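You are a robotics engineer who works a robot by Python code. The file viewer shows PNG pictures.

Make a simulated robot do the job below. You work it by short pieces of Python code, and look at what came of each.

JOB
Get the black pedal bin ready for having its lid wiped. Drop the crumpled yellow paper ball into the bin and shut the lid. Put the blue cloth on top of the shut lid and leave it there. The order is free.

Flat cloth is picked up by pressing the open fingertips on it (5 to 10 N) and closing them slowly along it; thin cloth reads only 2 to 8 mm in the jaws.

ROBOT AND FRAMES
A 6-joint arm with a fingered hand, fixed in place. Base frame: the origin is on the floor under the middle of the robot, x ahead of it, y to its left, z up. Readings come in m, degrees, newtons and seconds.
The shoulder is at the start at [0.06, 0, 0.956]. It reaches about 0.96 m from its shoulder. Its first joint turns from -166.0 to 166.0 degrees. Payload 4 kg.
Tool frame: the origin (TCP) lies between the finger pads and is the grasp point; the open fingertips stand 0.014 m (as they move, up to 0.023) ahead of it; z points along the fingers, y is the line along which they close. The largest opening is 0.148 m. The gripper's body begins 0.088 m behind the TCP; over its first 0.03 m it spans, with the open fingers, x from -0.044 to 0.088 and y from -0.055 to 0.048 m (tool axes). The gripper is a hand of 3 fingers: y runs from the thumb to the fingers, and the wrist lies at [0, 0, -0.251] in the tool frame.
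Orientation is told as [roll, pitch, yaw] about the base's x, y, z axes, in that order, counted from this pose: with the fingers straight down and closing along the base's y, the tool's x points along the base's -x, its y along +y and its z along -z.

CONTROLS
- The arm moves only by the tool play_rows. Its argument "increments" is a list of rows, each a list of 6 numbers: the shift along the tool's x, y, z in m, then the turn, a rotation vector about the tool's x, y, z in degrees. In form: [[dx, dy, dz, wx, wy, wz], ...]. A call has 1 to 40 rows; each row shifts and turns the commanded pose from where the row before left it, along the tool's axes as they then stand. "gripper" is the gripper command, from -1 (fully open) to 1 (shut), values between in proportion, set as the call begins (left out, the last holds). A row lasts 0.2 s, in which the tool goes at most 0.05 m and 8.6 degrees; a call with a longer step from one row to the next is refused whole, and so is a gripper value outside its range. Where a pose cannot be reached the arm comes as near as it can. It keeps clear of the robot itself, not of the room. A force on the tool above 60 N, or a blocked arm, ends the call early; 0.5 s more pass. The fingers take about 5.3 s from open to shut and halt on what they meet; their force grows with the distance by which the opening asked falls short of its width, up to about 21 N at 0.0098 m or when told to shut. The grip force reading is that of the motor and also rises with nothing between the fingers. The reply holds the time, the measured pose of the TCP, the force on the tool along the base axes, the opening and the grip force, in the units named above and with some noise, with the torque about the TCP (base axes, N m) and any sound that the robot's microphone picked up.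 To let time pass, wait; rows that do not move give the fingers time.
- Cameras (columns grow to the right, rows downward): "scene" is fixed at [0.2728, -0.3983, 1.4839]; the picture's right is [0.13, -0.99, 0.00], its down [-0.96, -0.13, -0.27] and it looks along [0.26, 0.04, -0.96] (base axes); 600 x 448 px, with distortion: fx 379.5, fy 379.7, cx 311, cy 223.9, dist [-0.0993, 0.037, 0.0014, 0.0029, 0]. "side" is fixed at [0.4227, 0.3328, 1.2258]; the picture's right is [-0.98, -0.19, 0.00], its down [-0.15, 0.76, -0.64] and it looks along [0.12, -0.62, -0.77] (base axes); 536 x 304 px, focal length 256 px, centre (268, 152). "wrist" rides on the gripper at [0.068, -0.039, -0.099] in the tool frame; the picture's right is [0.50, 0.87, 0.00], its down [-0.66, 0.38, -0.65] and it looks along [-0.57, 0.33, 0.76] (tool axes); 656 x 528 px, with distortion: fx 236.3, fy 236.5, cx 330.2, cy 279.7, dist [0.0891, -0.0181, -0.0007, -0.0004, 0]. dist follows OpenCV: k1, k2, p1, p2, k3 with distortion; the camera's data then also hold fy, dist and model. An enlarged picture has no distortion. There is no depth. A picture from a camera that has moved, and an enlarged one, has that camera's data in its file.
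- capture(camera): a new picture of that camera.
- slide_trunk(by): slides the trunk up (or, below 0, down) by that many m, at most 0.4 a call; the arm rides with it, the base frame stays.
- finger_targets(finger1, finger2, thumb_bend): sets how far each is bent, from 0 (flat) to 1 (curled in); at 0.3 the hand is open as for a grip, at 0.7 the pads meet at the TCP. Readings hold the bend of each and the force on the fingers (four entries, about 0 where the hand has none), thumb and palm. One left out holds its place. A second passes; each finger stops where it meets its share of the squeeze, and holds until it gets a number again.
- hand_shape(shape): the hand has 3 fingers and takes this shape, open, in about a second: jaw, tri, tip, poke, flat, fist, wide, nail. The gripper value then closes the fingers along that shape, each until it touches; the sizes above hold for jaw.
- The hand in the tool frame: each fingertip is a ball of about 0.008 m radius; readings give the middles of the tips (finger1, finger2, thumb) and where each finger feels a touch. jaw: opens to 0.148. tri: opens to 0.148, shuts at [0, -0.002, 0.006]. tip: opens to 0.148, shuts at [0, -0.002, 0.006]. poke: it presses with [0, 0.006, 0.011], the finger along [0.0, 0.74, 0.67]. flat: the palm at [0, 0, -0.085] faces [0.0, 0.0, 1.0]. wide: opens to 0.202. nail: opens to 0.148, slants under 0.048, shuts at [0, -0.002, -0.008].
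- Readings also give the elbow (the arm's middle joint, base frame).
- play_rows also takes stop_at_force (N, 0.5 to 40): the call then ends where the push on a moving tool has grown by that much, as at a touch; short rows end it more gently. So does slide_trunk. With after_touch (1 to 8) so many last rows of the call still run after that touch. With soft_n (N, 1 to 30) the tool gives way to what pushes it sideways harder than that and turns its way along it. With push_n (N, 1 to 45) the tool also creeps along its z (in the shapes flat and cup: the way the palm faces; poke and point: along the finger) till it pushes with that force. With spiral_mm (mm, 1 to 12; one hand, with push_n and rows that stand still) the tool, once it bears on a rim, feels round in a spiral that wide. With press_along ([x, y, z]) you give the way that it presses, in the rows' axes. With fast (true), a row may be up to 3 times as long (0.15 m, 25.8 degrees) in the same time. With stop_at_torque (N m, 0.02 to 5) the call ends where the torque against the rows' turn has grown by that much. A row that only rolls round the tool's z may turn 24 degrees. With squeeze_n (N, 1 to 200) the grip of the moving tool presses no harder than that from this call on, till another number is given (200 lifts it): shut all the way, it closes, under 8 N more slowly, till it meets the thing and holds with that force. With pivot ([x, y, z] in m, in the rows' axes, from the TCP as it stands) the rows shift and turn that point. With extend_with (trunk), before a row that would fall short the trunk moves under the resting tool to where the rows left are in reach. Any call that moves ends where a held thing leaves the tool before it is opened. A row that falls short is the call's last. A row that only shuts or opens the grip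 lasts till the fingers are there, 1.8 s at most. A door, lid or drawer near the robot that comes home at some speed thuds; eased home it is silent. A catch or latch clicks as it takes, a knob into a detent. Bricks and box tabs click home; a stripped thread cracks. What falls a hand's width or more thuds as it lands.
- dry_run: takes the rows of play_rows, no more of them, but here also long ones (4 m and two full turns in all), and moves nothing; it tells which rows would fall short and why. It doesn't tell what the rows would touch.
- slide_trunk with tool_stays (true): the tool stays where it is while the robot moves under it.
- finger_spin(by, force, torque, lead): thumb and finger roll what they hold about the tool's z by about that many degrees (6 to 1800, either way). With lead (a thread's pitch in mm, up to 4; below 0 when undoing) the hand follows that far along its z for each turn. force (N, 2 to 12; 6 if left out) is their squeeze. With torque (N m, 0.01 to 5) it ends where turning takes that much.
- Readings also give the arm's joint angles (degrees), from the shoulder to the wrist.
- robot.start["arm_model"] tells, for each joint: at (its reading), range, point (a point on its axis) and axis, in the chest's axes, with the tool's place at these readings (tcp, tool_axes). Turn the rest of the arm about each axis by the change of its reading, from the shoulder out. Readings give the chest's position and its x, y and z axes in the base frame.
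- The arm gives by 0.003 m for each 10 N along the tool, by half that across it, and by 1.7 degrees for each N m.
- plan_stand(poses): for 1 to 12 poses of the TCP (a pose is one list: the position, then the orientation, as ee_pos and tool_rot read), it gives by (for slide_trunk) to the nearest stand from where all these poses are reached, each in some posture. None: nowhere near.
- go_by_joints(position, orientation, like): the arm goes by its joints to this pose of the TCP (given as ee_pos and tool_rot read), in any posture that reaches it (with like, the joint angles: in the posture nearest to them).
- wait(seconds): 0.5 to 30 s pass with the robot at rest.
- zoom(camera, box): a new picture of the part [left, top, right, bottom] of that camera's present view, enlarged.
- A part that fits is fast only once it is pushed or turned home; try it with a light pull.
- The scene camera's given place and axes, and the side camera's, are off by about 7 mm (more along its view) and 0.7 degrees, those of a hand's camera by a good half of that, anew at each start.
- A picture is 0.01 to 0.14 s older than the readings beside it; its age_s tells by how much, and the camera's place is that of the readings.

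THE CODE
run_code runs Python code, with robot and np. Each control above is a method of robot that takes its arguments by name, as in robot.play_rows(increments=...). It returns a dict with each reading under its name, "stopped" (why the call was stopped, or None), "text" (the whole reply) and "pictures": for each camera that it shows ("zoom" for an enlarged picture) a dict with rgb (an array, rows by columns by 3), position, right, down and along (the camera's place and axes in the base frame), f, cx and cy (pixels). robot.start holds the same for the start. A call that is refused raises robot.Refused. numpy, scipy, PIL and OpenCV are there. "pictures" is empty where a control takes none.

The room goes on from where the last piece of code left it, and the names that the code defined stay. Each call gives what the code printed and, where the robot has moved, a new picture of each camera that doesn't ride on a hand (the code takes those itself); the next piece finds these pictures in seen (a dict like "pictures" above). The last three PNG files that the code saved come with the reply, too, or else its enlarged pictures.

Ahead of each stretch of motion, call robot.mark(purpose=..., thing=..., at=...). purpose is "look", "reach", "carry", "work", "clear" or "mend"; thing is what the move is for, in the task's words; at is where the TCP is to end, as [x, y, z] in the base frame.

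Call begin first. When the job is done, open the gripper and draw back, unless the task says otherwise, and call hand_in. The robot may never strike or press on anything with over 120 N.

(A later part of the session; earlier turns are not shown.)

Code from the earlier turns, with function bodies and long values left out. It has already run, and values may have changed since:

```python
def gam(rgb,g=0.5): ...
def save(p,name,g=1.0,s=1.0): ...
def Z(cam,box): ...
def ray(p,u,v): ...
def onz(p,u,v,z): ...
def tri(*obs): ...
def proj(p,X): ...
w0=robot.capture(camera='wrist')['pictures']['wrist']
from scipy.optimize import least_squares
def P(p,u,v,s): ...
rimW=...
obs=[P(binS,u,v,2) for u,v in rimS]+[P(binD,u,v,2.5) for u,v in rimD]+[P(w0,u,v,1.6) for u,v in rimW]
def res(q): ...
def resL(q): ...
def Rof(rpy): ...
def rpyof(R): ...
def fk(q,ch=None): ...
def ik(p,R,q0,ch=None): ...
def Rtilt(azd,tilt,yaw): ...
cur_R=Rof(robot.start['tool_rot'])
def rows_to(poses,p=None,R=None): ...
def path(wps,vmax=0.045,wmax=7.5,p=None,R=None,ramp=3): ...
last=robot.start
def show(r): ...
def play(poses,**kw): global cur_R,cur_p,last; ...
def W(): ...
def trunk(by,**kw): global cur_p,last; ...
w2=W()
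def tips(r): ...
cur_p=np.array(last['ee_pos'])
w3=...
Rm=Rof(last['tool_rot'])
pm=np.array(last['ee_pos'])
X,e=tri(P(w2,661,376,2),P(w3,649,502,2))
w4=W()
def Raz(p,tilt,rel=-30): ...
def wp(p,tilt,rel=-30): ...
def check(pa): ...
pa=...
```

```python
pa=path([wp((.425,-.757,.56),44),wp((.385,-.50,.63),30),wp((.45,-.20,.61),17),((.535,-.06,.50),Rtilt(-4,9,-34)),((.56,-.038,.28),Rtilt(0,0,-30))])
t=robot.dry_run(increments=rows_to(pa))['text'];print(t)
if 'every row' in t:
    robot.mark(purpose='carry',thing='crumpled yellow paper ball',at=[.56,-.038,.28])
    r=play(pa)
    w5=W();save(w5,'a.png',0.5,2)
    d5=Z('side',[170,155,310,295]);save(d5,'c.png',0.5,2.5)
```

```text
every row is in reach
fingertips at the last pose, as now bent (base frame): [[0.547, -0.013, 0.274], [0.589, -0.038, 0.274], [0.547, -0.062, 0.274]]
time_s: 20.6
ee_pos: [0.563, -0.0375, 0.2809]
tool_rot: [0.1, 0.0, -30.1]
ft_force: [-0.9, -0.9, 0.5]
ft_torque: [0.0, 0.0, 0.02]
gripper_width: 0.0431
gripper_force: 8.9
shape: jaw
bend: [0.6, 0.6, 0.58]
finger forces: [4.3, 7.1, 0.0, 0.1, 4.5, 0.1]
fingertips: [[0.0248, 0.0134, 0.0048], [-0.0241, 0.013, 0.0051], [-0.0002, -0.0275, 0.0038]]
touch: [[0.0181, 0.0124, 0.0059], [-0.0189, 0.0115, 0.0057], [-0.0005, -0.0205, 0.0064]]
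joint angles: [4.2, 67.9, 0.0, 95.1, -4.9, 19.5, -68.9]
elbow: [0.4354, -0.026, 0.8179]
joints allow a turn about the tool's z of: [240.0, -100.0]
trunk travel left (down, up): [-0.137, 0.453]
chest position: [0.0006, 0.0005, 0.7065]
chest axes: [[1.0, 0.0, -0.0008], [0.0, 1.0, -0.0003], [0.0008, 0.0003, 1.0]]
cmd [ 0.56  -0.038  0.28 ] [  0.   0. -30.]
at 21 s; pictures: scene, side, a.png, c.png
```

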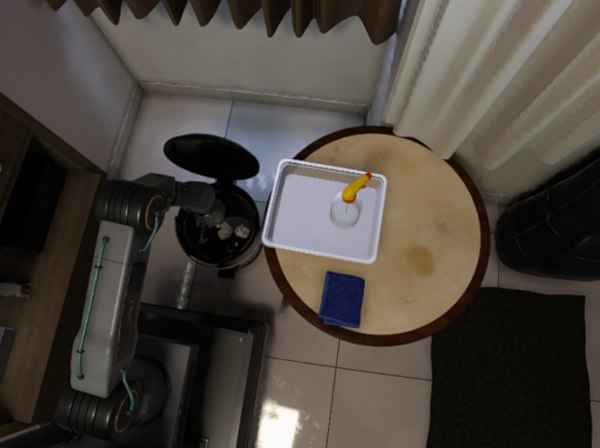

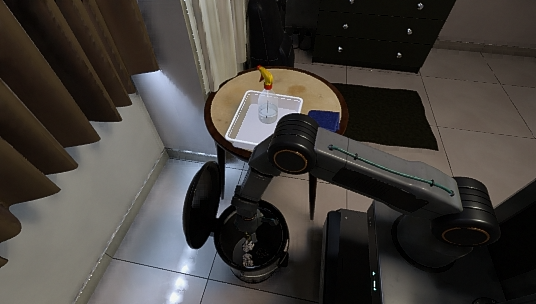

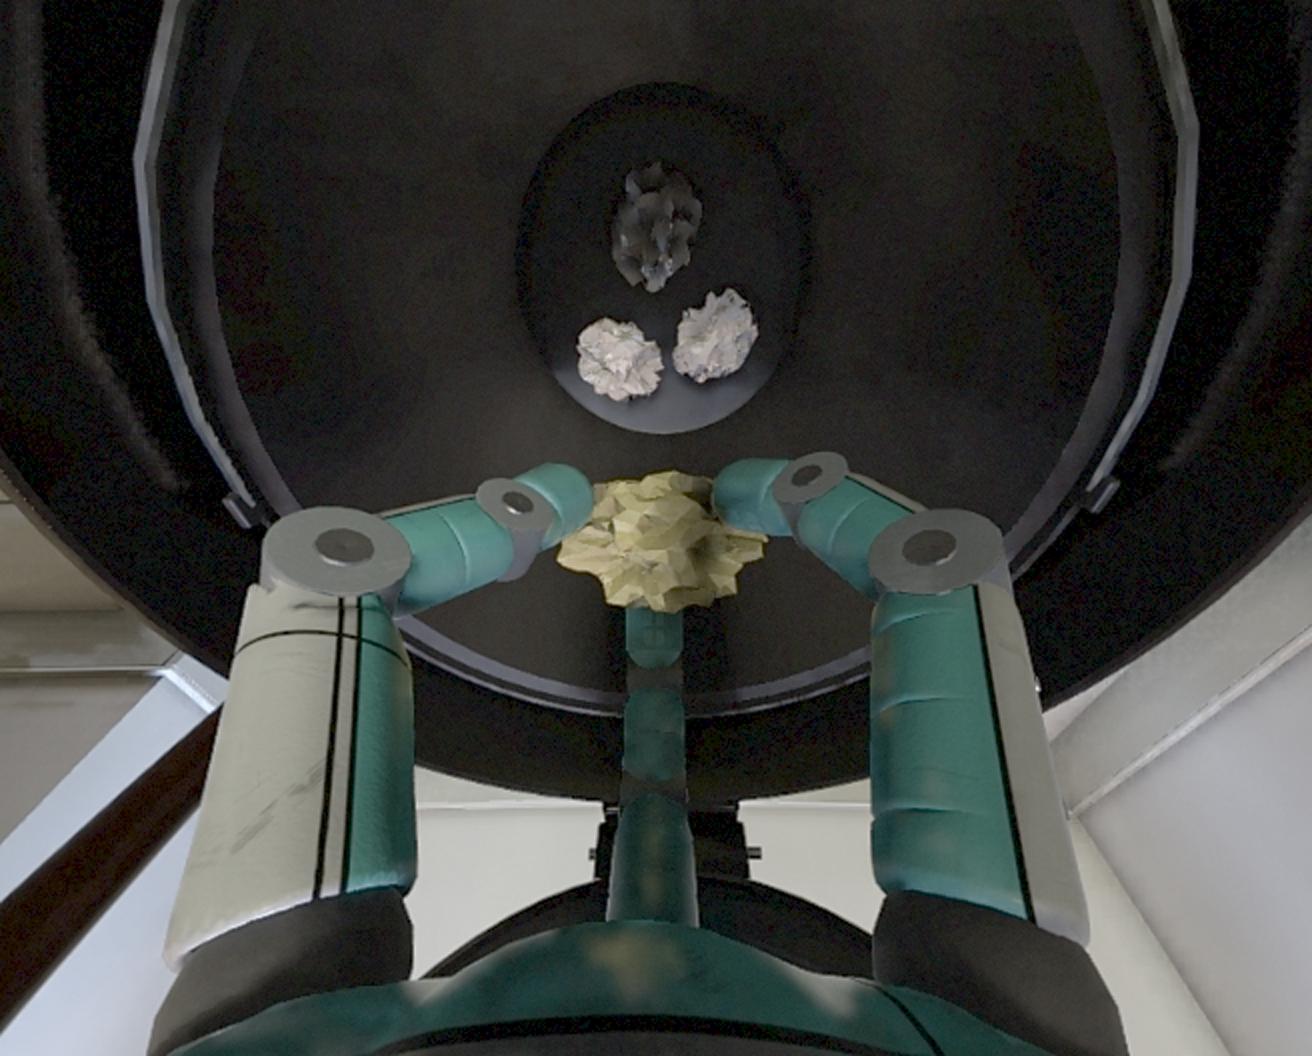

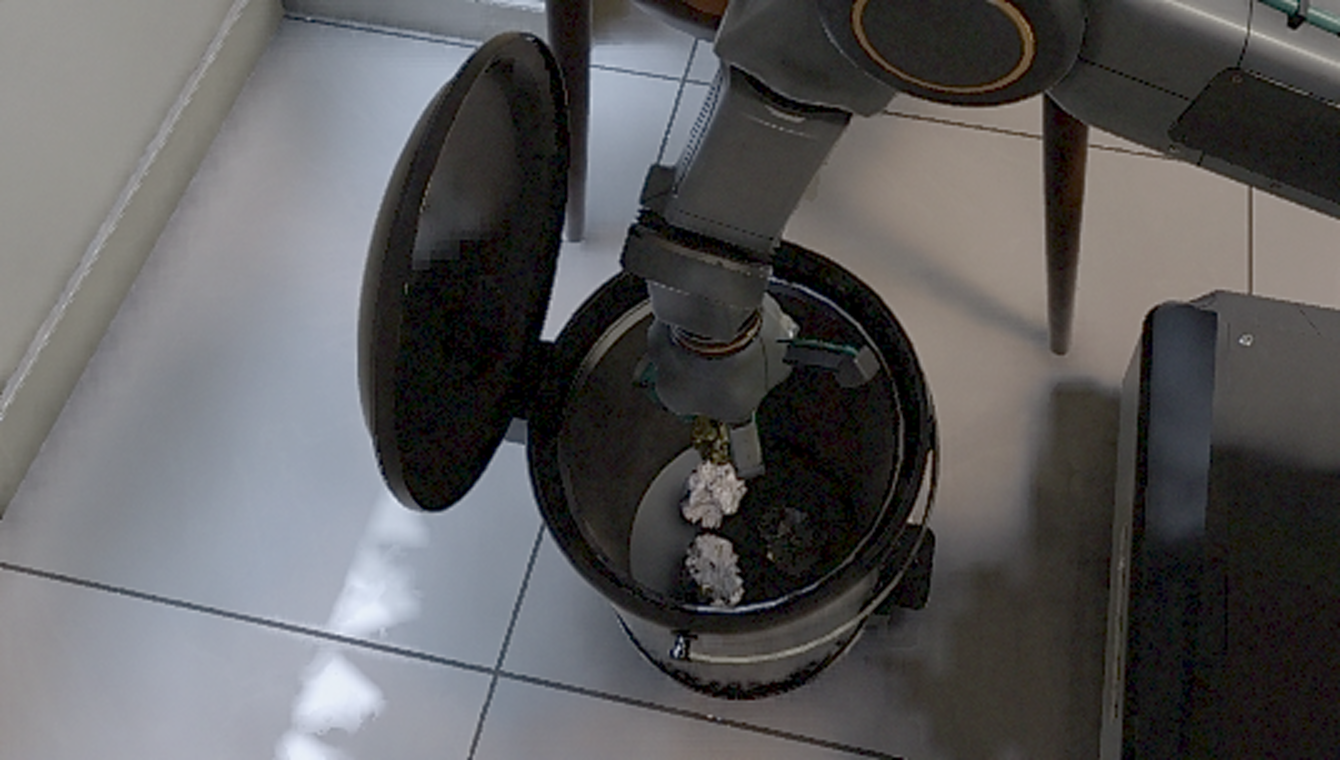

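```python
robot.mark(purpose='clear',thing='crumpled yellow paper ball',at=[.56,-.038,.28])
r=play([(cur_p,cur_R)],gripper=-0.1)
w6=W();save(w6,'a.png',0.5,1.5)
h6=Z('wrist',[270,370,410,480]);save(h6,'b.png',0.4,1.5)
s6=Z('scene',[155,125,275,215]);save(s6,'c.png',0.45,2)
def onx(p,u,v,x):
    o,d=ray(p,u,v); return o+d*(x-o[0])/d[0]
for x in (.70,.72,.74): print(onx(*P(w5,590,853,2),x),onx(*P(w5,761,853,2),x),onx(*P(w5,675,801,2),x),onx(*P(w5,675,875,2),x))
```

```text
time_s: 21.8
ee_pos: [0.5633, -0.0372, 0.2809]
tool_rot: [0.1, 0.0, -30.1]
ft_force: [0.5, -0.2, -1.1]
mean force: [0.16, 0.06, -0.21]
ft_torque: [0.03, 0.01, -0.02]
gripper_width: 0.0804
gripper_force: 0.0
shape: jaw
bend: [0.48, 0.48, 0.48]
finger forces: [0.0, 0.0, 0.0, 0.0, 0.1, 0.0]
fingertips: [[0.0421, 0.024, 0.0044], [-0.0421, 0.0242, 0.0055], [0.0003, -0.048, 0.006]]
joint angles: [4.2, 67.9, 0.0, 95.1, -5.0, 19.6, -68.9]
elbow: [0.4371, -0.0296, 0.8178]
joints allow a turn about the tool's z of: [240.0, -100.0]
trunk travel left (down, up): [-0.137, 0.453]
chest position: [0.0006, 0.0005, 0.7065]
chest axes: [[1.0, 0.0, -0.0008], [0.0, 1.0, -0.0003], [0.0008, 0.0003, 1.0]]
heard: thud
cmd [ 0.56  -0.038  0.28 ] [  0.   0. -30.]
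[ 0.7    -0.067   0.3078] [0.7    0.0011 0.3078] [ 0.7    -0.0327  0.2887] [ 0.7    -0.0333  0.3153]
[ 0.72   -0.0697  0.3013] [0.72   0.0047 0.3012] [ 0.72   -0.0322  0.2804] [ 0.72   -0.0329  0.3094]
[ 0.74   -0.0724  0.2947] [0.74   0.0083 0.2947] [ 0.74   -0.0317  0.2721] [ 0.74   -0.0325  0.3036]
at 22 s; pictures: scene, side, a.png, b.png, c.png
```

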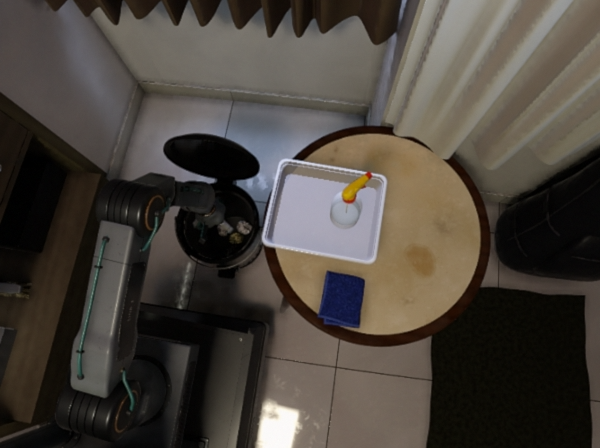

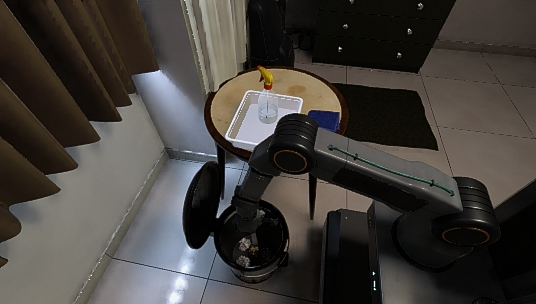

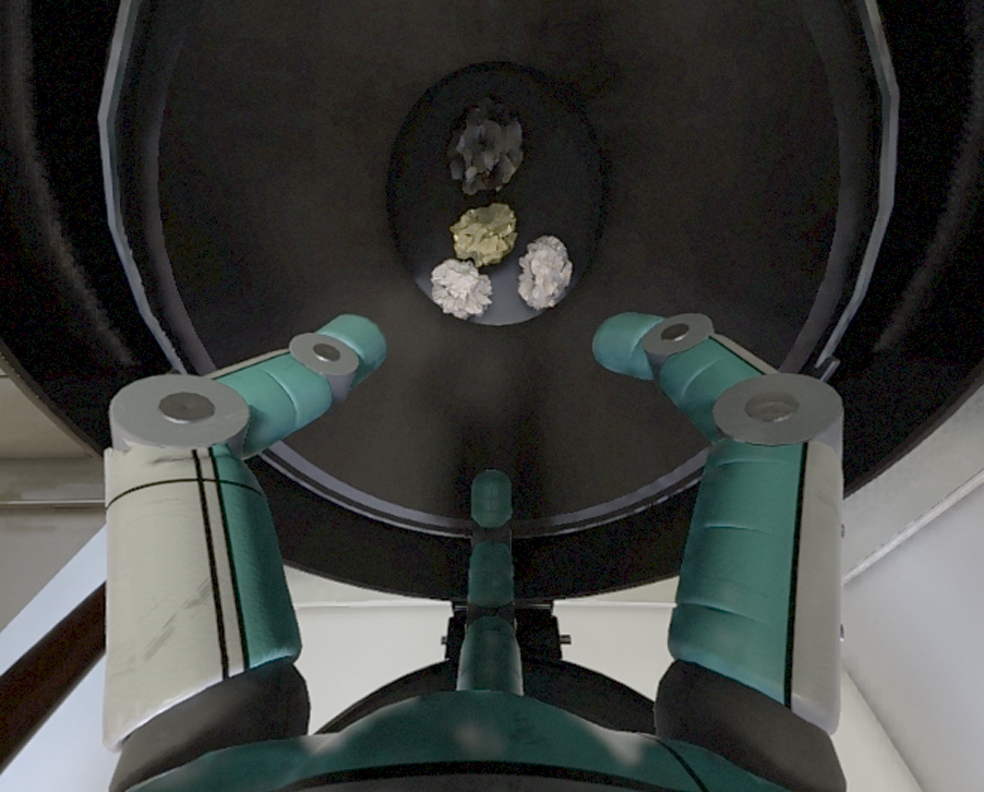

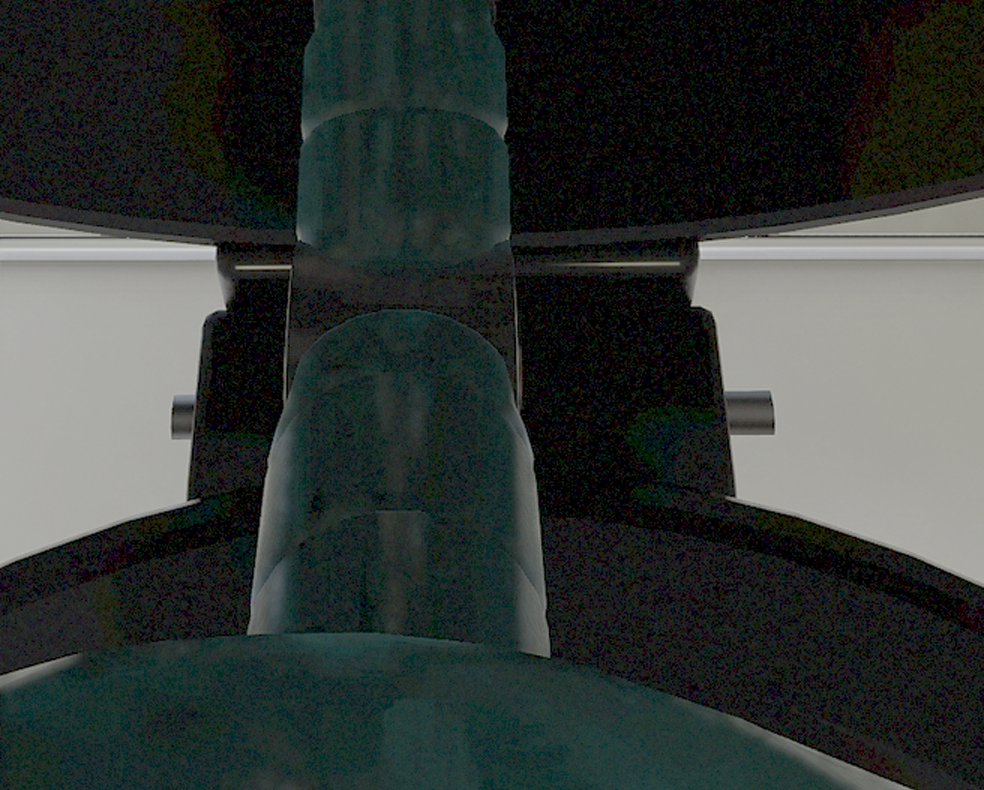

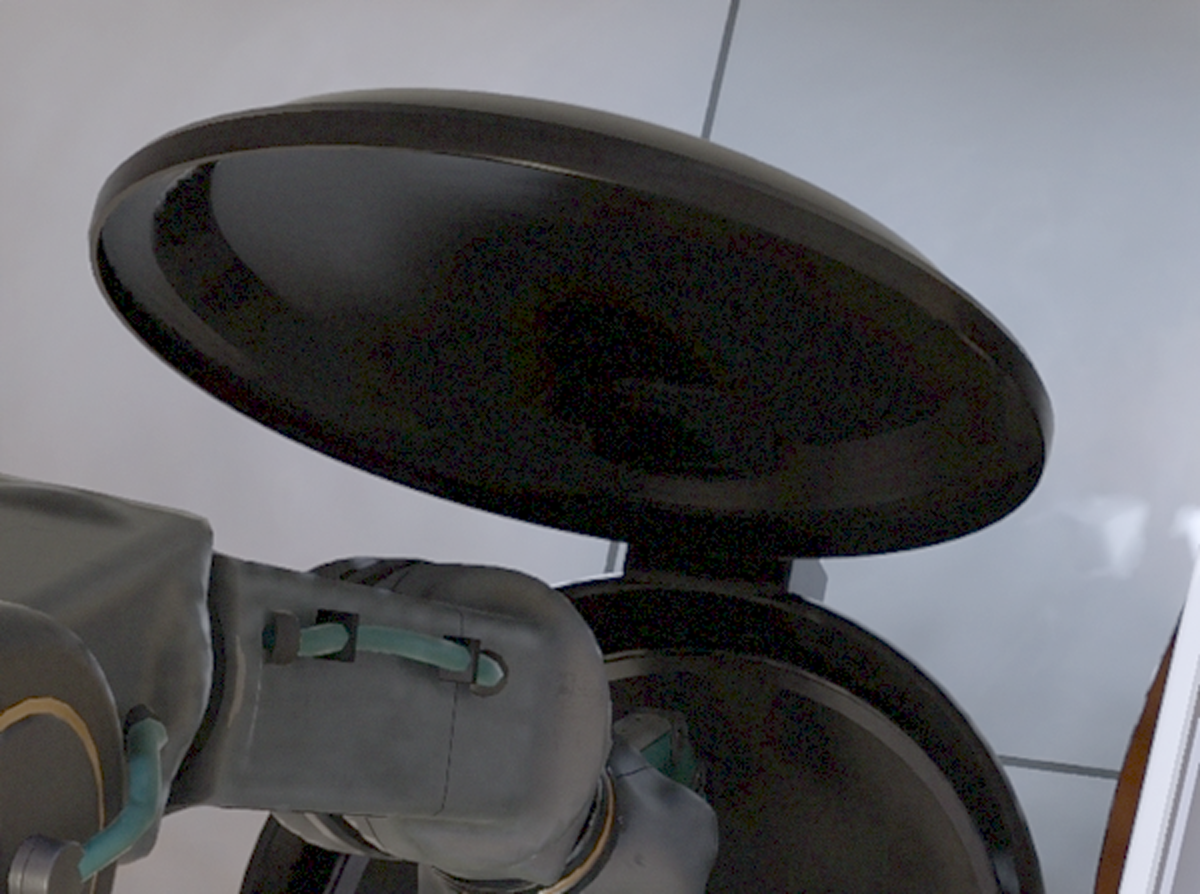

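```python
rimW5=[(0,470),(100,580),(200,660),(415,767),(520,792),(600,800),(760,798),(870,776),(1045,708),(1200,625),(1311,530)]
o5=[P(w5,u,v,2) for u,v in rimW5]
def resr(q): return [np.linalg.norm(onz(p,u,v,q[2])[:2]-q[:2])-q[3] for p,u,v in obs+o5]
r=least_squares(resr,[.55,-.04,.27,.14]);print('rim',r.x,np.round(r.fun,3))
print('skirt front',onx(*P(s6,345,146,2),.70),[ (lambda o,d:o+d*(-.035-o[1])/d[1])(*ray(*P(s6,u,v,2))) for u,v in [(300,147),(345,146),(390,148),(350,103)]])
pa=path([wp((.575,-.037,.52),3),wp((.625,-.036,.625),8),wp((.695,-.035,.64),12)])
check(pa)
```

```text
rim [ 0.5651 -0.0373  0.2868  0.1398] [-0.012 -0.009 -0.008 -0.005 -0.002  0.004  0.007  0.009  0.009  0.008
  0.006  0.    -0.003 -0.01  -0.003 -0.005 -0.002 -0.004 -0.005 -0.006
 -0.005  0.002  0.006  0.008  0.007  0.007  0.004 -0.003 -0.002 -0.005
 -0.004 -0.005 -0.004 -0.003 -0.001  0.003  0.006  0.005 -0.    -0.003
 -0.003 -0.001  0.     0.004  0.003  0.001  0.002  0.001  0.     0.005
  0.004]
skirt front [ 0.7    -0.0162  0.5996] [array([ 0.665 , -0.035 ,  0.6685]), array([ 0.679 , -0.035 ,  0.6432]), array([ 0.6932, -0.035 ,  0.6158]), array([ 0.6894, -0.035 ,  0.6464])]
[ 0.56  -0.038  0.294] [  4.  66.   0.  97.  -5.  20. -69.] 0.0 [ 0.56  -0.038  0.545]
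[ 0.56  -0.038  0.323] [  4.  62.   0.  99.  -6.  22. -69.] 0.0 [ 0.56  -0.038  0.574]
[ 0.562 -0.038  0.366] [  4.  57.   0. 101.  -6.  25. -68.] 0.0 [ 0.56  -0.038  0.617]
[ 0.564 -0.038  0.41 ] [  4.  51.   0. 102.  -7.  29. -69.] 0.0 [ 0.56  -0.037  0.66 ]
[ 0.568 -0.037  0.453] [  4.  46.   0. 103.  -9.  34. -69.] 0.0 [ 0.56  -0.037  0.703]
[ 0.572 -0.037  0.496] [  4.  42.   0. 102. -10.  39. -70.] 0.0 [ 0.561 -0.036  0.746]
[ 0.578 -0.037  0.538] [  4.  37.   0. 101. -12.  45. -72.] 0.0 [ 0.563 -0.036  0.789]
[ 0.592 -0.037  0.579] [  4.  35.   0.  97. -13.  50. -73.] 0.0 [ 0.57  -0.035  0.829]
[ 0.614 -0.036  0.616] [  4.  33.   0.  92. -15.  56. -75.] 0.0 [ 0.583 -0.034  0.865]
[ 0.652 -0.036  0.635] [  3.  36.   0.  84. -16.  59. -76.] 0.0 [ 0.61  -0.033  0.882]
[ 0.681 -0.035  0.639] [  3.  39.   0.  77. -17.  62. -77.] 0.0 [ 0.632 -0.032  0.885]
[ 0.695 -0.035  0.64 ] [  3.  41.   0.  74. -17.  63. -77.] 0.0 [ 0.643 -0.032  0.885]
12 every row is in reach
fingertips at the last pose, as now bent (base frame): [[0.676, 0.008, 0.629], [0.745, -0.038, 0.643], [0.672, -0.075, 0.628]]
at 22 s; pictures: scene, side
```

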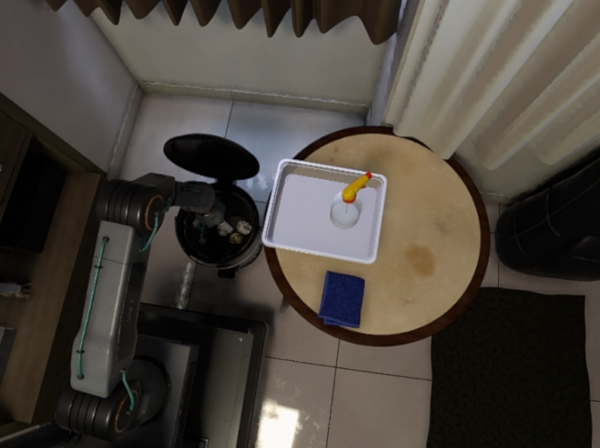

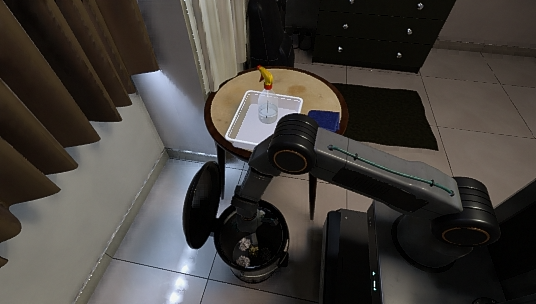

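```python
robot.mark(purpose='reach',thing='lid of the black pedal bin',at=[.705,-.035,.585])
r=play(pa)
w7=W();save(w7,'a.png',0.5,2)
s7=Z('scene',[155,105,275,215]);save(s7,'b.png',0.45,2)
d7=Z('side',[150,115,290,275]);save(d7,'c.png',0.5,2.5)
```

```text
time_s: 24.7
ee_pos: [0.6977, -0.0361, 0.638]
tool_rot: [5.9, -10.4, -33.9]
ft_force: [0.5, -0.5, -0.8]
ft_torque: [-0.01, 0.03, 0.03]
gripper_width: 0.0807
gripper_force: 0.0
shape: jaw
bend: [0.48, 0.48, 0.48]
finger forces: [0.1, 0.0, 0.0, 0.1, 0.0, 0.0]
fingertips: [[0.0421, 0.024, 0.0044], [-0.0421, 0.0242, 0.0055], [0.0003, -0.048, 0.006]]
joint angles: [3.2, 40.9, 0.0, 73.1, -17.2, 63.2, -76.9]
elbow: [0.3454, -0.0164, 0.9765]
joints allow a turn about the tool's z of: [250.0, -90.0]
trunk travel left (down, up): [-0.137, 0.453]
chest position: [0.0005, 0.0005, 0.7065]
chest axes: [[1.0, 0.0, -0.0008], [0.0, 1.0, -0.0003], [0.0008, 0.0003, 1.0]]
cmd [ 0.695 -0.035  0.64 ] [  6.0665 -10.3731 -33.706 ]
at 25 s; pictures: scene, side, a.png, b.png, c.png
```

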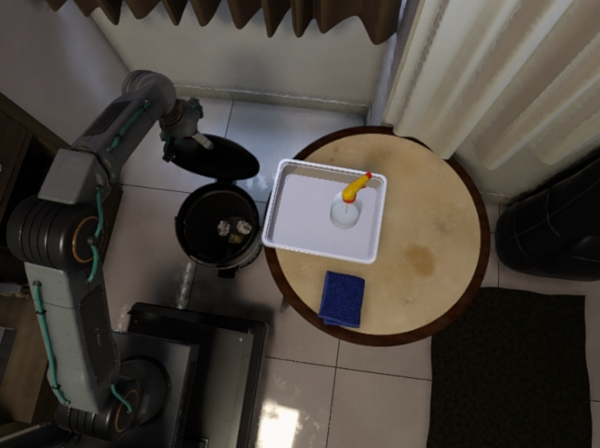

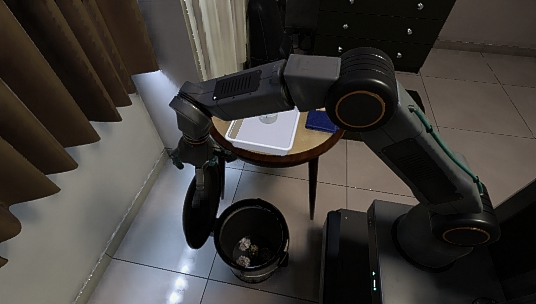

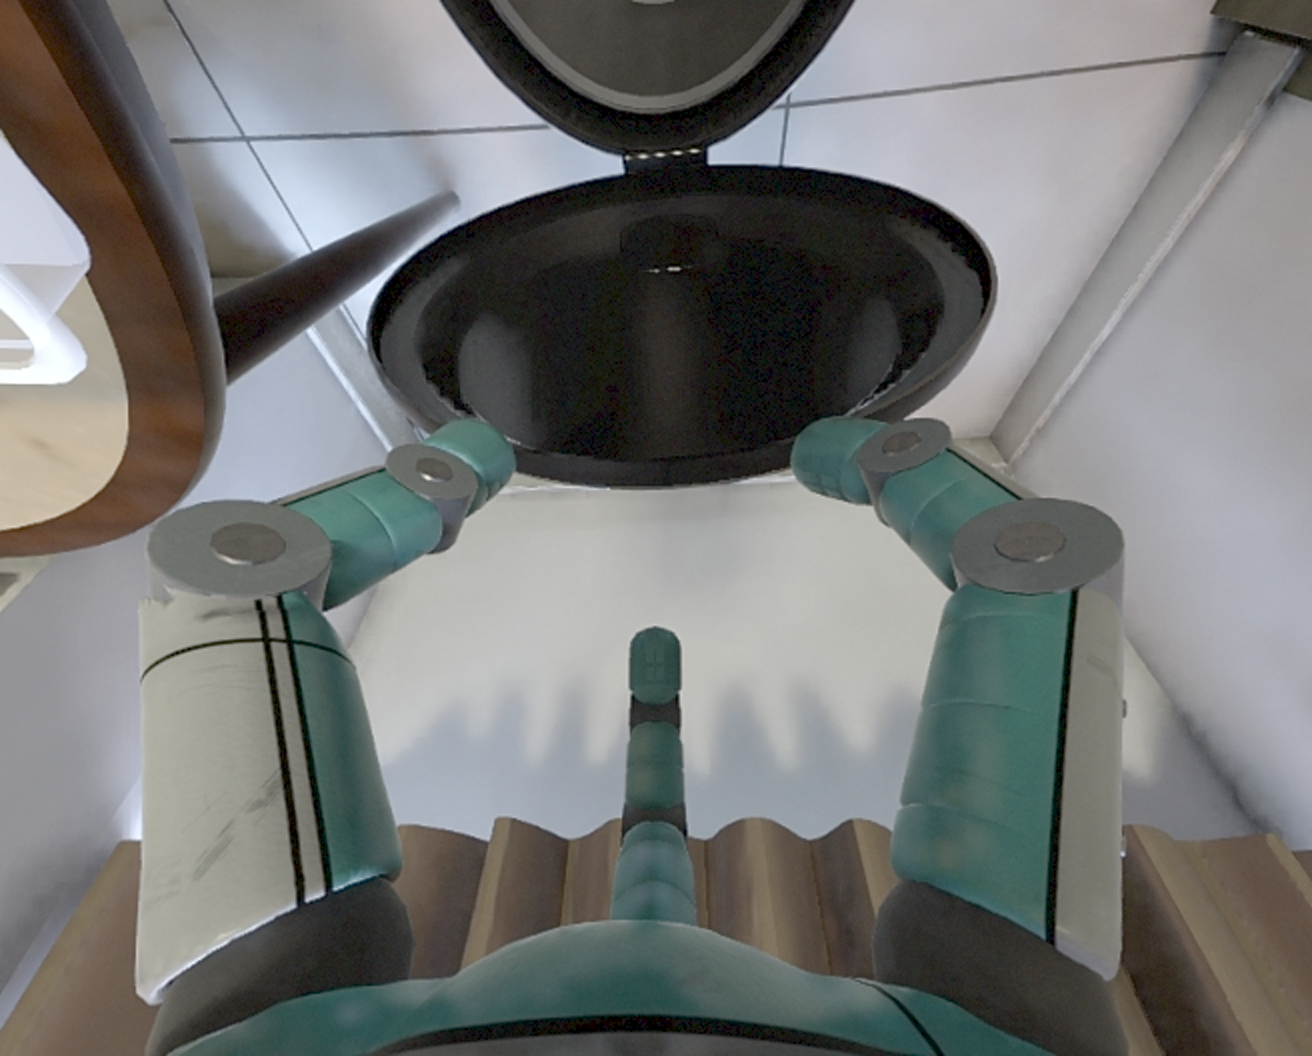

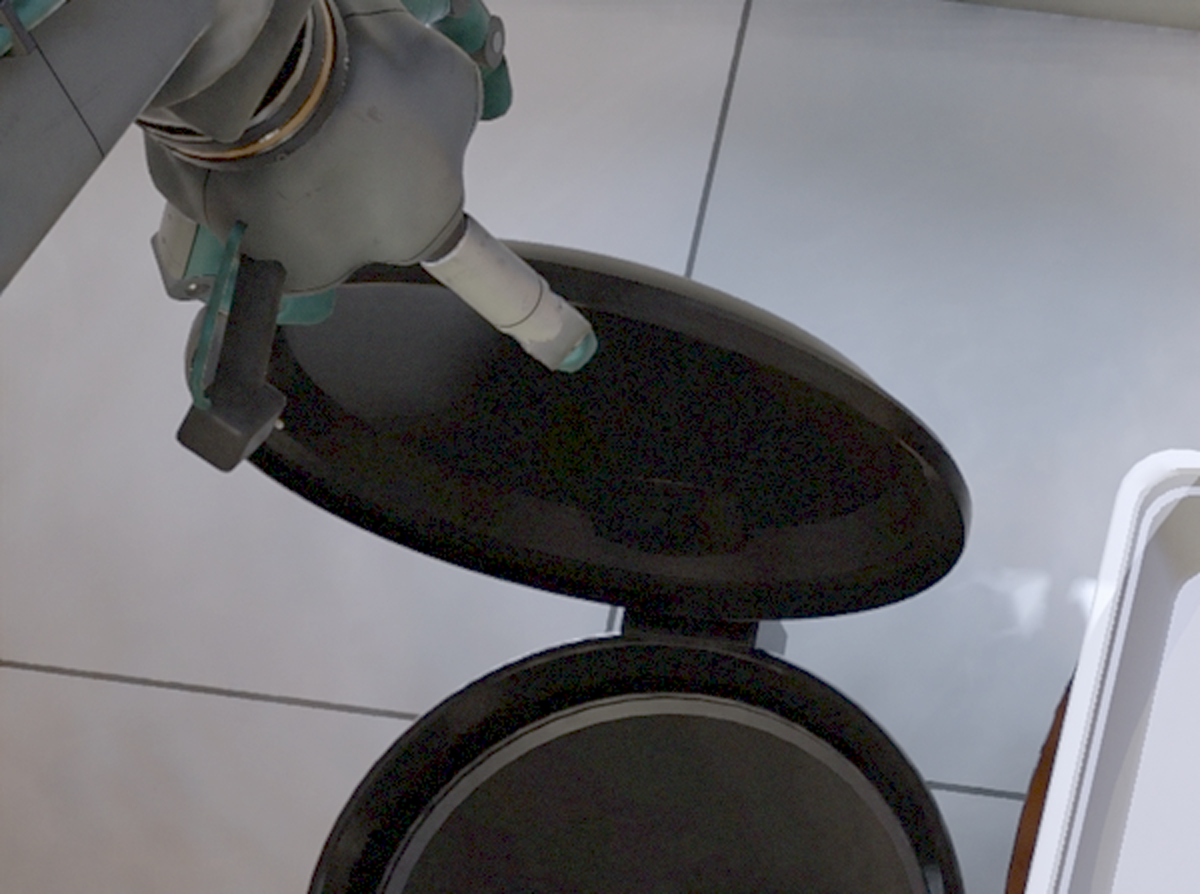

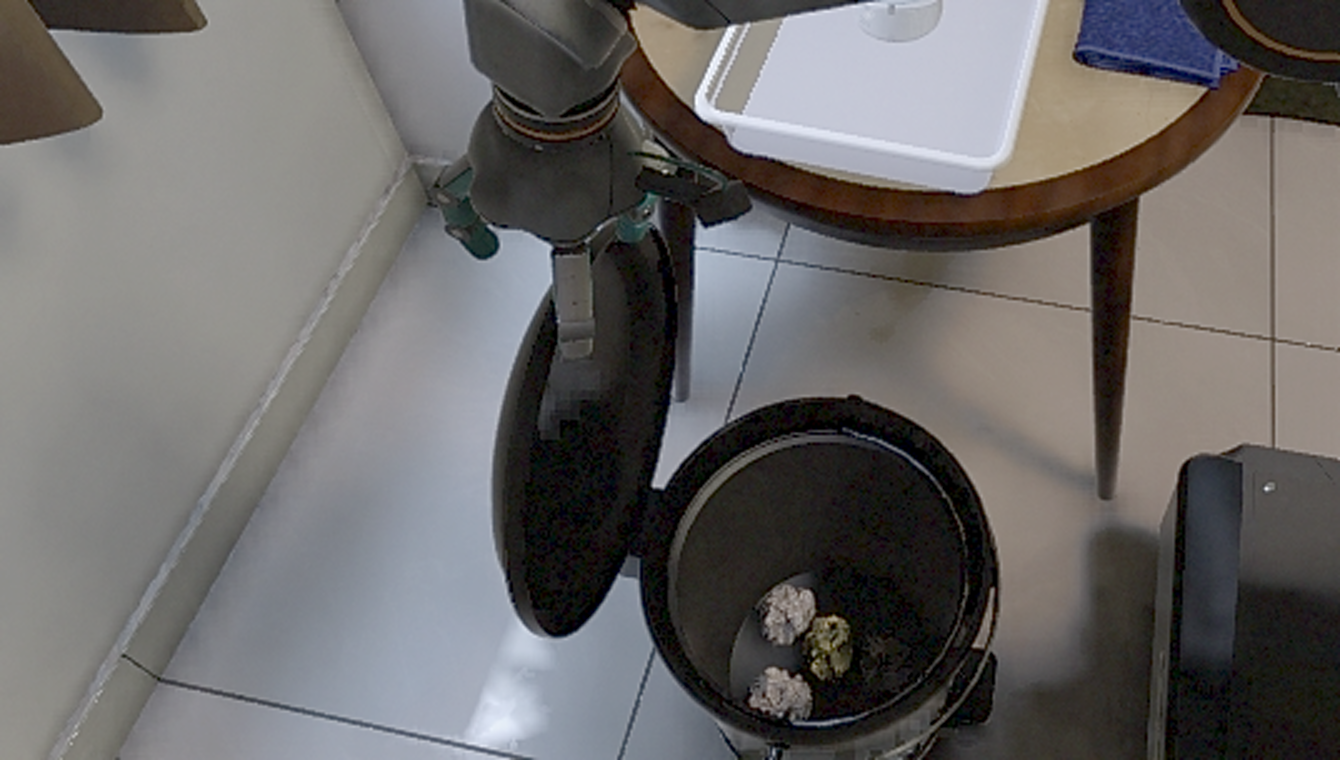

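```python
front7=[(368,325),(385,285),(430,243),(500,208),(570,185),(625,174),(710,165),(790,167),(870,179),(940,206),(985,250),(560,452),(650,460),(740,452)]
back7=[(560,480),(650,486),(740,478),(940,392),(980,340),(400,402)]
front5=[(440,962),(500,918),(595,880),(750,879),(820,900),(870,927)]
front0=[(370,328),(410,317),(460,328),(510,357),(545,392)]
back0=[(545,459),(505,469),(450,458),(400,428)]
for dv in (0,3,4.5):
    def Pw(p,u,v,s):
        a=P(p,u,v,s);return (a[0],a[1],a[2]-dv)
    ob=[(Pw(w7,u,v,2),0) for u,v in front7]+[(Pw(w7,u,v,2),1) for u,v in back7]+[(Pw(w5,u,v,2),0) for u,v in front5]+[(Pw(w0,u,v,1.6),0) for u,v in front0]+[(Pw(w0,u,v,1.6),1) for u,v in back0]
    rays=[(ray(*o),k) for o,k in ob]
    def resL(q):
        n=np.array([np.cos(q[3])*np.cos(q[4]),np.sin(q[3])*np.cos(q[4]),np.sin(q[4])]);out=[]
        for (o,d),k in rays:
            c=q[:3]+k*q[6]*n;t=((c-o)@n)/(d@n);X=o+d*t-c;e=X/np.linalg.norm(X);m=np.cross(np.cross(n,e),d);m/=np.linalg.norm(m)
            out.append((np.linalg.norm(X)-q[5])*abs(m@e)/t*236)
        return out
    rl=least_squares(resL,[.70,-.035,.455,0,0,.143,.013],x_scale=.01);print(dv,rl.x,np.degrees(rl.x[3:5]),np.sqrt(np.mean(rl.fun**2)))
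    print(' hinge block',tri(Pw(w7,623,153,2),Pw(w5,603,801,2)),tri(Pw(w7,709,147,2),Pw(w5,739,800,2)))
    rim7=[(440,0),(480,60),(540,117),(600,148),(740,130),(800,75),(853,0)]
    oo=[Pw(w7,u,v,2) for u,v in rim7]+[Pw(w5,u,v,2) for u,v in rimW5]+[Pw(w0,u,v,1.6) for u,v in rimW]
    r=least_squares(lambda q:[np.linalg.norm(onz(p,u,v,q[2])[:2]-q[:2])-q[3] for p,u,v in oo],[.55,-.04,.27,.14]);print(' rim',r.x,np.std(r.fun))
    print(' pin',[onx(*Pw(w5,675,853,2),x) for x in (.71,.725)])
```

```text
0 [ 0.7041 -0.033   0.4547  0.0119  0.0104  0.1437  0.0122] [0.6847 0.5933] 0.7185364350855751
 hinge block (array([ 0.701 , -0.0639,  0.2882]), [0.0001, 0.0001]) (array([ 0.7016, -0.0047,  0.2875]), [0.0001, 0.0001])
 rim [ 0.5672 -0.0355  0.2878  0.1386] 0.0019300098796545572
 pin [array([ 0.71  , -0.0329,  0.3048]), array([ 0.725 , -0.0326,  0.2999])]
3 [ 0.7019 -0.0333  0.4534  0.0125  0.0017  0.1433  0.0116] [0.714  0.0981] 0.4735203436971711
 hinge block (array([ 0.6983, -0.0637,  0.2869]), [0.0002, 0.0002]) (array([ 0.699 , -0.0047,  0.2862]), [0.0001, 0.0001])
 rim [ 0.5632 -0.0366  0.2873  0.138 ] 0.0016425916422528922
 pin [array([ 0.71  , -0.0329,  0.3026]), array([ 0.725 , -0.0325,  0.2976])]
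4.5 [ 0.7009 -0.0334  0.4527  0.0125 -0.0026  0.1431  0.0113] [ 0.7188 -0.1466] 0.665049422760092
 hinge block (array([ 0.697 , -0.0636,  0.2862]), [0.0002, 0.0002]) (array([ 0.6976, -0.0047,  0.2855]), [0.0001, 0.0001])
 rim [ 0.5613 -0.0371  0.287   0.1377] 0.001977819523501099
 pin [array([ 0.71  , -0.0328,  0.3015]), array([ 0.725 , -0.0325,  0.2964])]
at 25 s; pictures: none, as the robot has not moved
```

```python
H=np.array([.7165,-.0333,.300]);fw=np.array([-1,-.0125,0.])
def lidpt(th,rho,h):
    t=np.radians(th);u=fw*np.cos(t)+np.array([0,0,np.sin(t)]);n=-fw*np.sin(t)+np.array([0,0,np.cos(t)])
    return H+rho*u+h*n
def cage(th,tau,rho=.267,h=-.035,r=.048):
    F=lidpt(th,rho,h);R=Raz(F,tau,-27)
    return (F-R@np.array([.433*r,-.25*r,.0055]),R)
cur_p=np.array(last['ee_pos'])
pa=path([cage(90,12)],vmax=.02);print(pa[-1][0])
r=play(pa)
w8=W();save(w8,'a.png',0.5,1.2)
if not r['stopped'] and max(r['finger forces'])<1:
    pa=path([cage(th,12+(90-th)/35*4) for th in np.arange(85,54,-5)],vmax=.016)
    robot.mark(purpose='work',thing='lid of the black pedal bin',at=[float(v) for v in pa[-1][0]])
    r=play(pa)
    w9=W();save(w9,'a.png',0.5,1.6)
    s9=Z('scene',[140,130,290,280]);save(s9,'b.png',0.45,2)
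    d9=Z('side',[170,135,310,295]);save(d9,'c.png',0.5,2.5)
```

```text
[ 0.7038 -0.0337  0.5774]
time_s: 26.5
ee_pos: [0.7047, -0.032, 0.5784]
tool_rot: [5.4, -10.4, -30.8]
ft_force: [-0.7, -0.7, -0.5]
ft_torque: [0.01, 0.04, -0.03]
gripper_width: 0.0807
gripper_force: 0.0
shape: jaw
bend: [0.48, 0.48, 0.48]
finger forces: [0.0, 0.0, 0.0, 0.0, 0.0, 0.0]
fingertips: [[0.0421, 0.024, 0.0044], [-0.0421, 0.0242, 0.0055], [0.0003, -0.048, 0.006]]
joint angles: [2.8, 45.8, 0.0, 75.4, -14.6, 54.9, -77.1]
elbow: [0.3648, -0.0152, 0.9539]
joints allow a turn about the tool's z of: [250.0, -90.0]
trunk travel left (down, up): [-0.137, 0.453]
chest position: [0.0006, 0.0005, 0.7065]
chest axes: [[1.0, 0.0, -0.0008], [0.0, 1.0, -0.0003], [0.0008, 0.0003, 1.0]]
cmd [ 0.7038 -0.0337  0.5774] [  5.5119 -10.6757 -30.6226]
time_s: 29.5
ee_pos: [0.5545, -0.0346, 0.512]
tool_rot: [7.4, -13.7, -32.3]
ft_force: [-0.4, -0.5, -0.2]
ft_torque: [0.02, -0.02, -0.02]
gripper_width: 0.0812
gripper_force: 0.2
shape: jaw
bend: [0.48, 0.48, 0.48]
finger forces: [0.0, 0.1, 0.0, 0.0, 0.2, 0.0]
fingertips: [[0.0421, 0.024, 0.0044], [-0.0421, 0.0242, 0.0055], [-0.0006, -0.049, 0.0055]]
touch: [-, -, [-0.007, -0.0486, -0.0158]]
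joint angles: [4.1, 33.5, 0.0, 118.5, -2.6, 14.2, -67.3]
elbow: [0.3054, -0.018, 1.0105]
joints allow a turn about the tool's z of: [240.0, -110.0]
trunk travel left (down, up): [-0.137, 0.453]
chest position: [0.0003, 0.0005, 0.7065]
chest axes: [[1.0, 0.0, -0.0005], [0.0, 1.0, -0.0003], [0.0005, 0.0003, 1.0]]
cmd [ 0.5562 -0.0359  0.5105] [  7.417  -14.217  -32.2119]
at 29 s; pictures: scene, side, a.png, b.png, c.png
```

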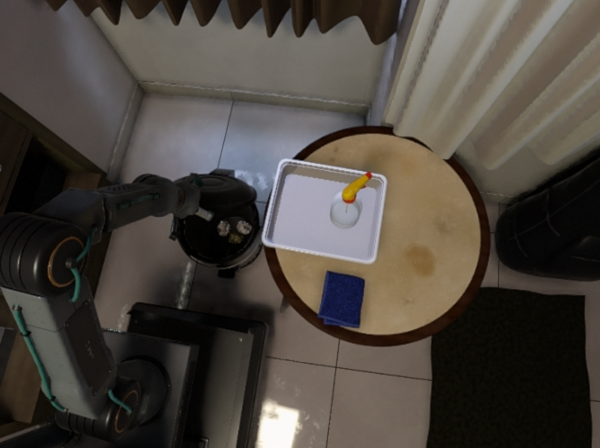

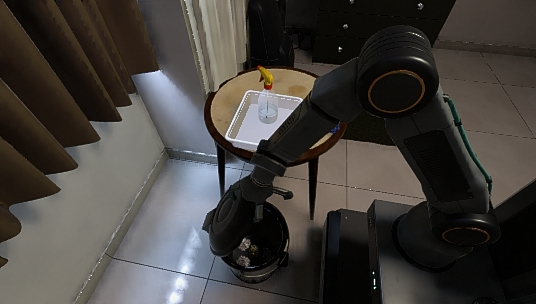

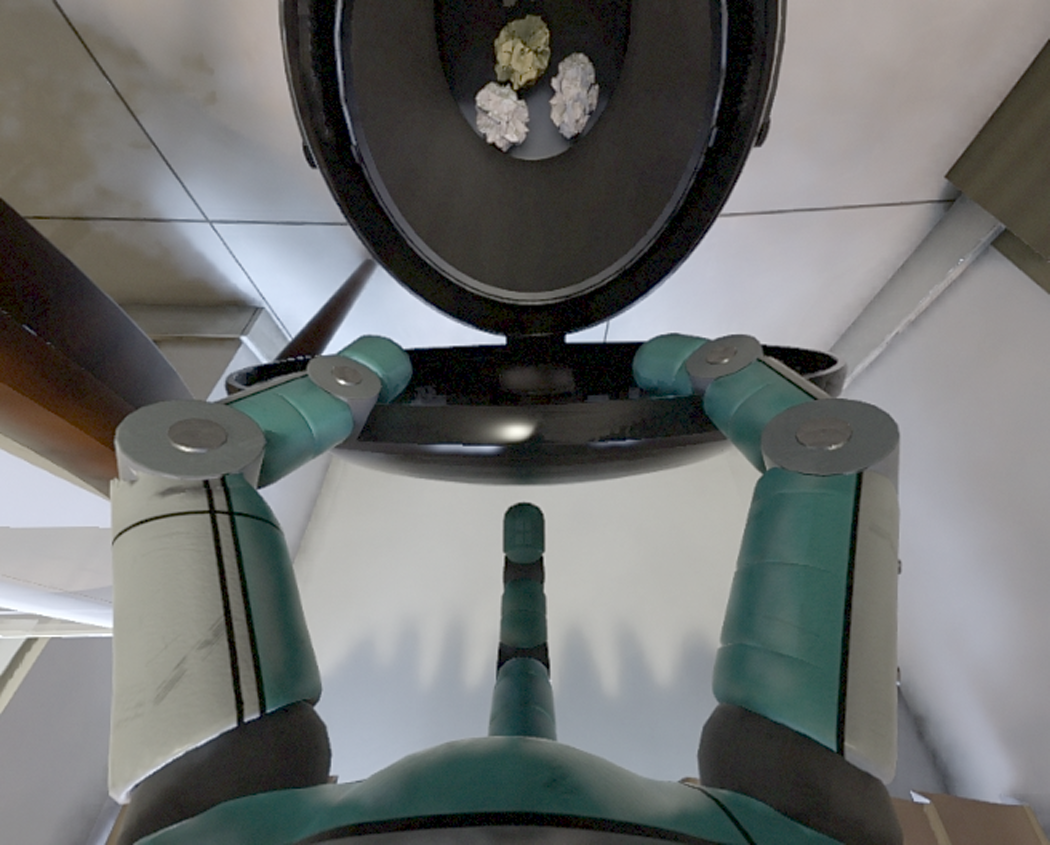

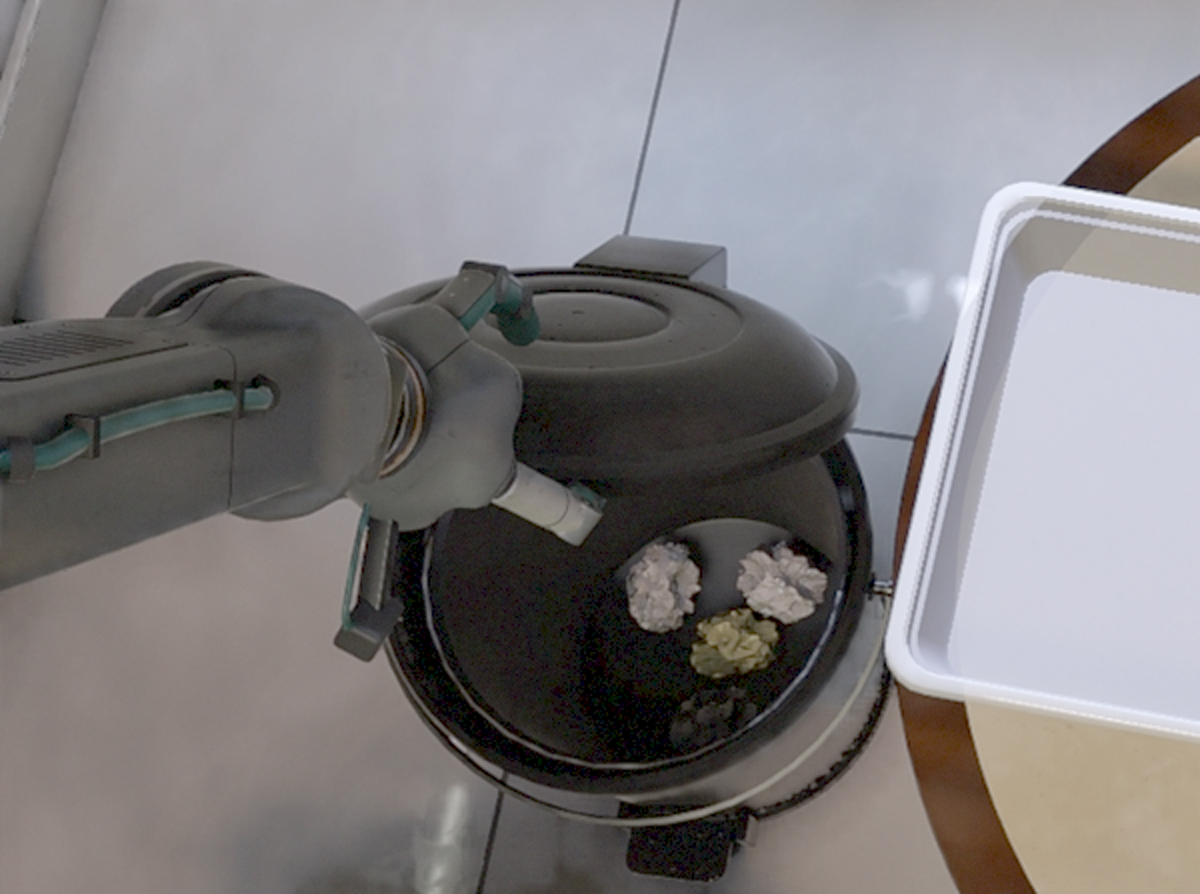

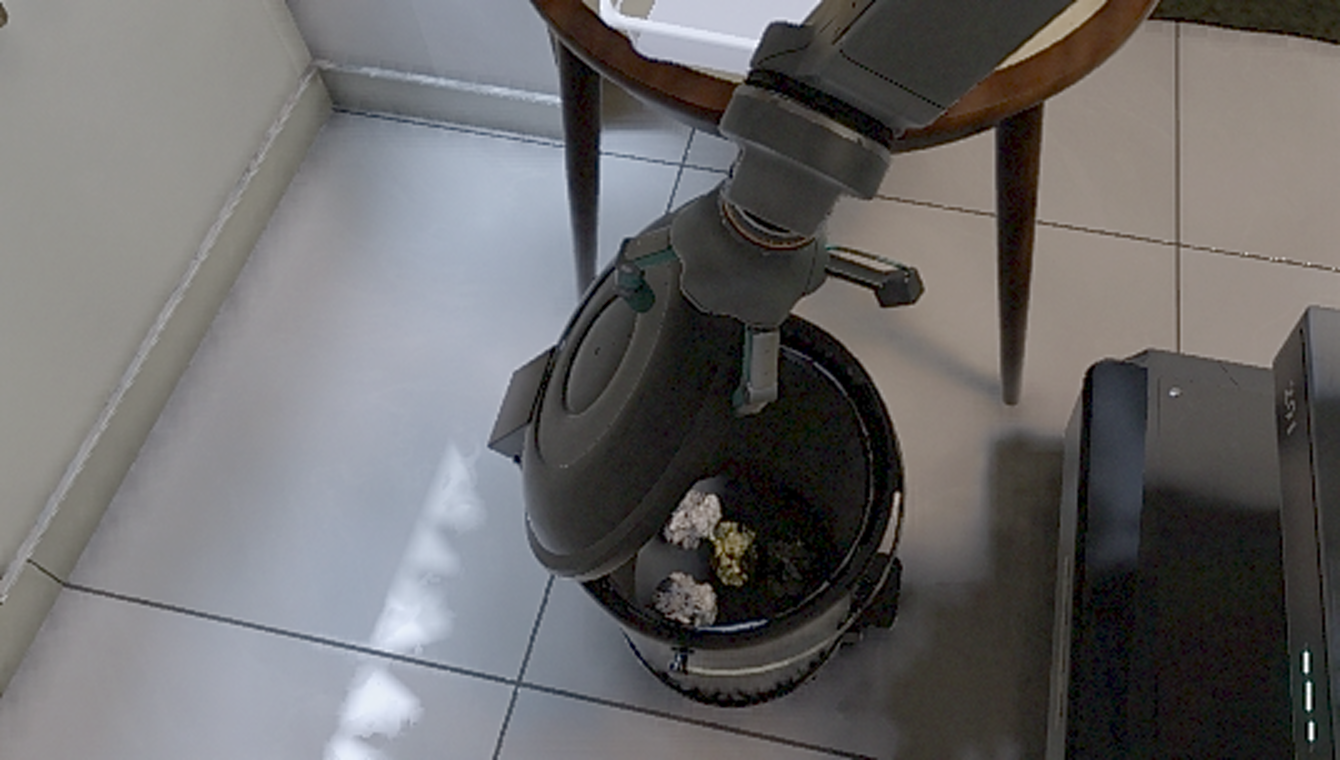

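```python
camT=dict(w7);camT.update(position=np.array([.068,-.039,-.099]),right=np.array([.5,.866,0]),down=np.array([-.655,.378,-.654]),along=np.array([-.567,.327,.756]))
for uv in [(247,543),(431,470)]: print(onx(camT,uv[0]/2+2,uv[1]/2-3,.011))
wb=dict(w9);wb['cy']=w9['cy']+3
print('dome mark',tri(P(s9,577,312,2),P(d9,597,351,2.5)))
pm=np.array(last['ee_pos']);Rm=Rof(last['tool_rot']);c=pm+Rm@np.array([-0.007, -0.0486, -0.0158]);v=c-H
rr=np.hypot(v[0],v[2]);th0=np.degrees(np.arctan2(v[2],-v[0])+np.arcsin(.0145/rr));print('contact',c,rr,th0)
def lidco(X,th):
    t=np.radians(th);u=fw*np.cos(t)+np.array([0,0,np.sin(t)]);n=-fw*np.sin(t)+np.array([0,0,np.cos(t)])
    v=np.atleast_2d(X)-H;return np.stack([v@u-.1534,v@np.cross(n,u),v@n],1)
print(lidco(tri(P(s9,577,312,2),P(d9,597,351,2.5))[0],th0))
o,d=ray(*P(wb,525,484,1.6));print('dome tangent',lidco([o+d*t for t in (.11,.12,.13,.14,.15,.16,.17)],th0))
o,d=ray(*P(wb,525,405,1.6));print('skirt',lidco([o+d*t for t in (.09,.1,.11)],th0))
ringS=[(668,318),(640,297),(580,290),(540,294),(580,341),(640,335)];ringD=[(567,390),(578,412),(605,392),(627,345),(615,297),(590,320),(573,358)]
oo=[P(s9,u,v,2) for u,v in ringS]+[P(d9,u,v,2.5) for u,v in ringD]
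def rs(q):
    out=[]
    for a in oo:
        o,d=ray(*a);A=lidco([o,o+d],th0);X=A[0]+(A[1]-A[0])*(q[2]-A[0,2])/(A[1,2]-A[0,2]);out.append(np.linalg.norm(X[:2]-q[:2])-q[3])
    return out
print(least_squares(rs,[0,0,.03,.04]).x)
```

```text
[ 0.011  -0.0632 -0.0518]
[ 0.011  -0.0519 -0.0238]
dome mark (array([ 0.6494, -0.0384,  0.4274]), [0.0023, 0.0023])
contact [ 0.5315 -0.0795  0.5228] 0.2895780646463331 53.16950635075083
[[-0.0112  0.0042  0.0226]]
dome tangent [[0.1357 0.001  0.0053]
 [0.1266 0.0015 0.0094]
 [0.1175 0.0019 0.0135]
 [0.1084 0.0024 0.0176]
 [0.0993 0.0028 0.0218]
 [0.0902 0.0033 0.0259]
 [0.0811 0.0037 0.03  ]]
skirt [[ 0.148  -0.0001 -0.0207]
 [ 0.1382  0.0003 -0.0185]
 [ 0.1285  0.0007 -0.0164]]
[-0.0003 -0.0003  0.0243  0.0481]
at 29 s; pictures: none, as the robot has not moved
```

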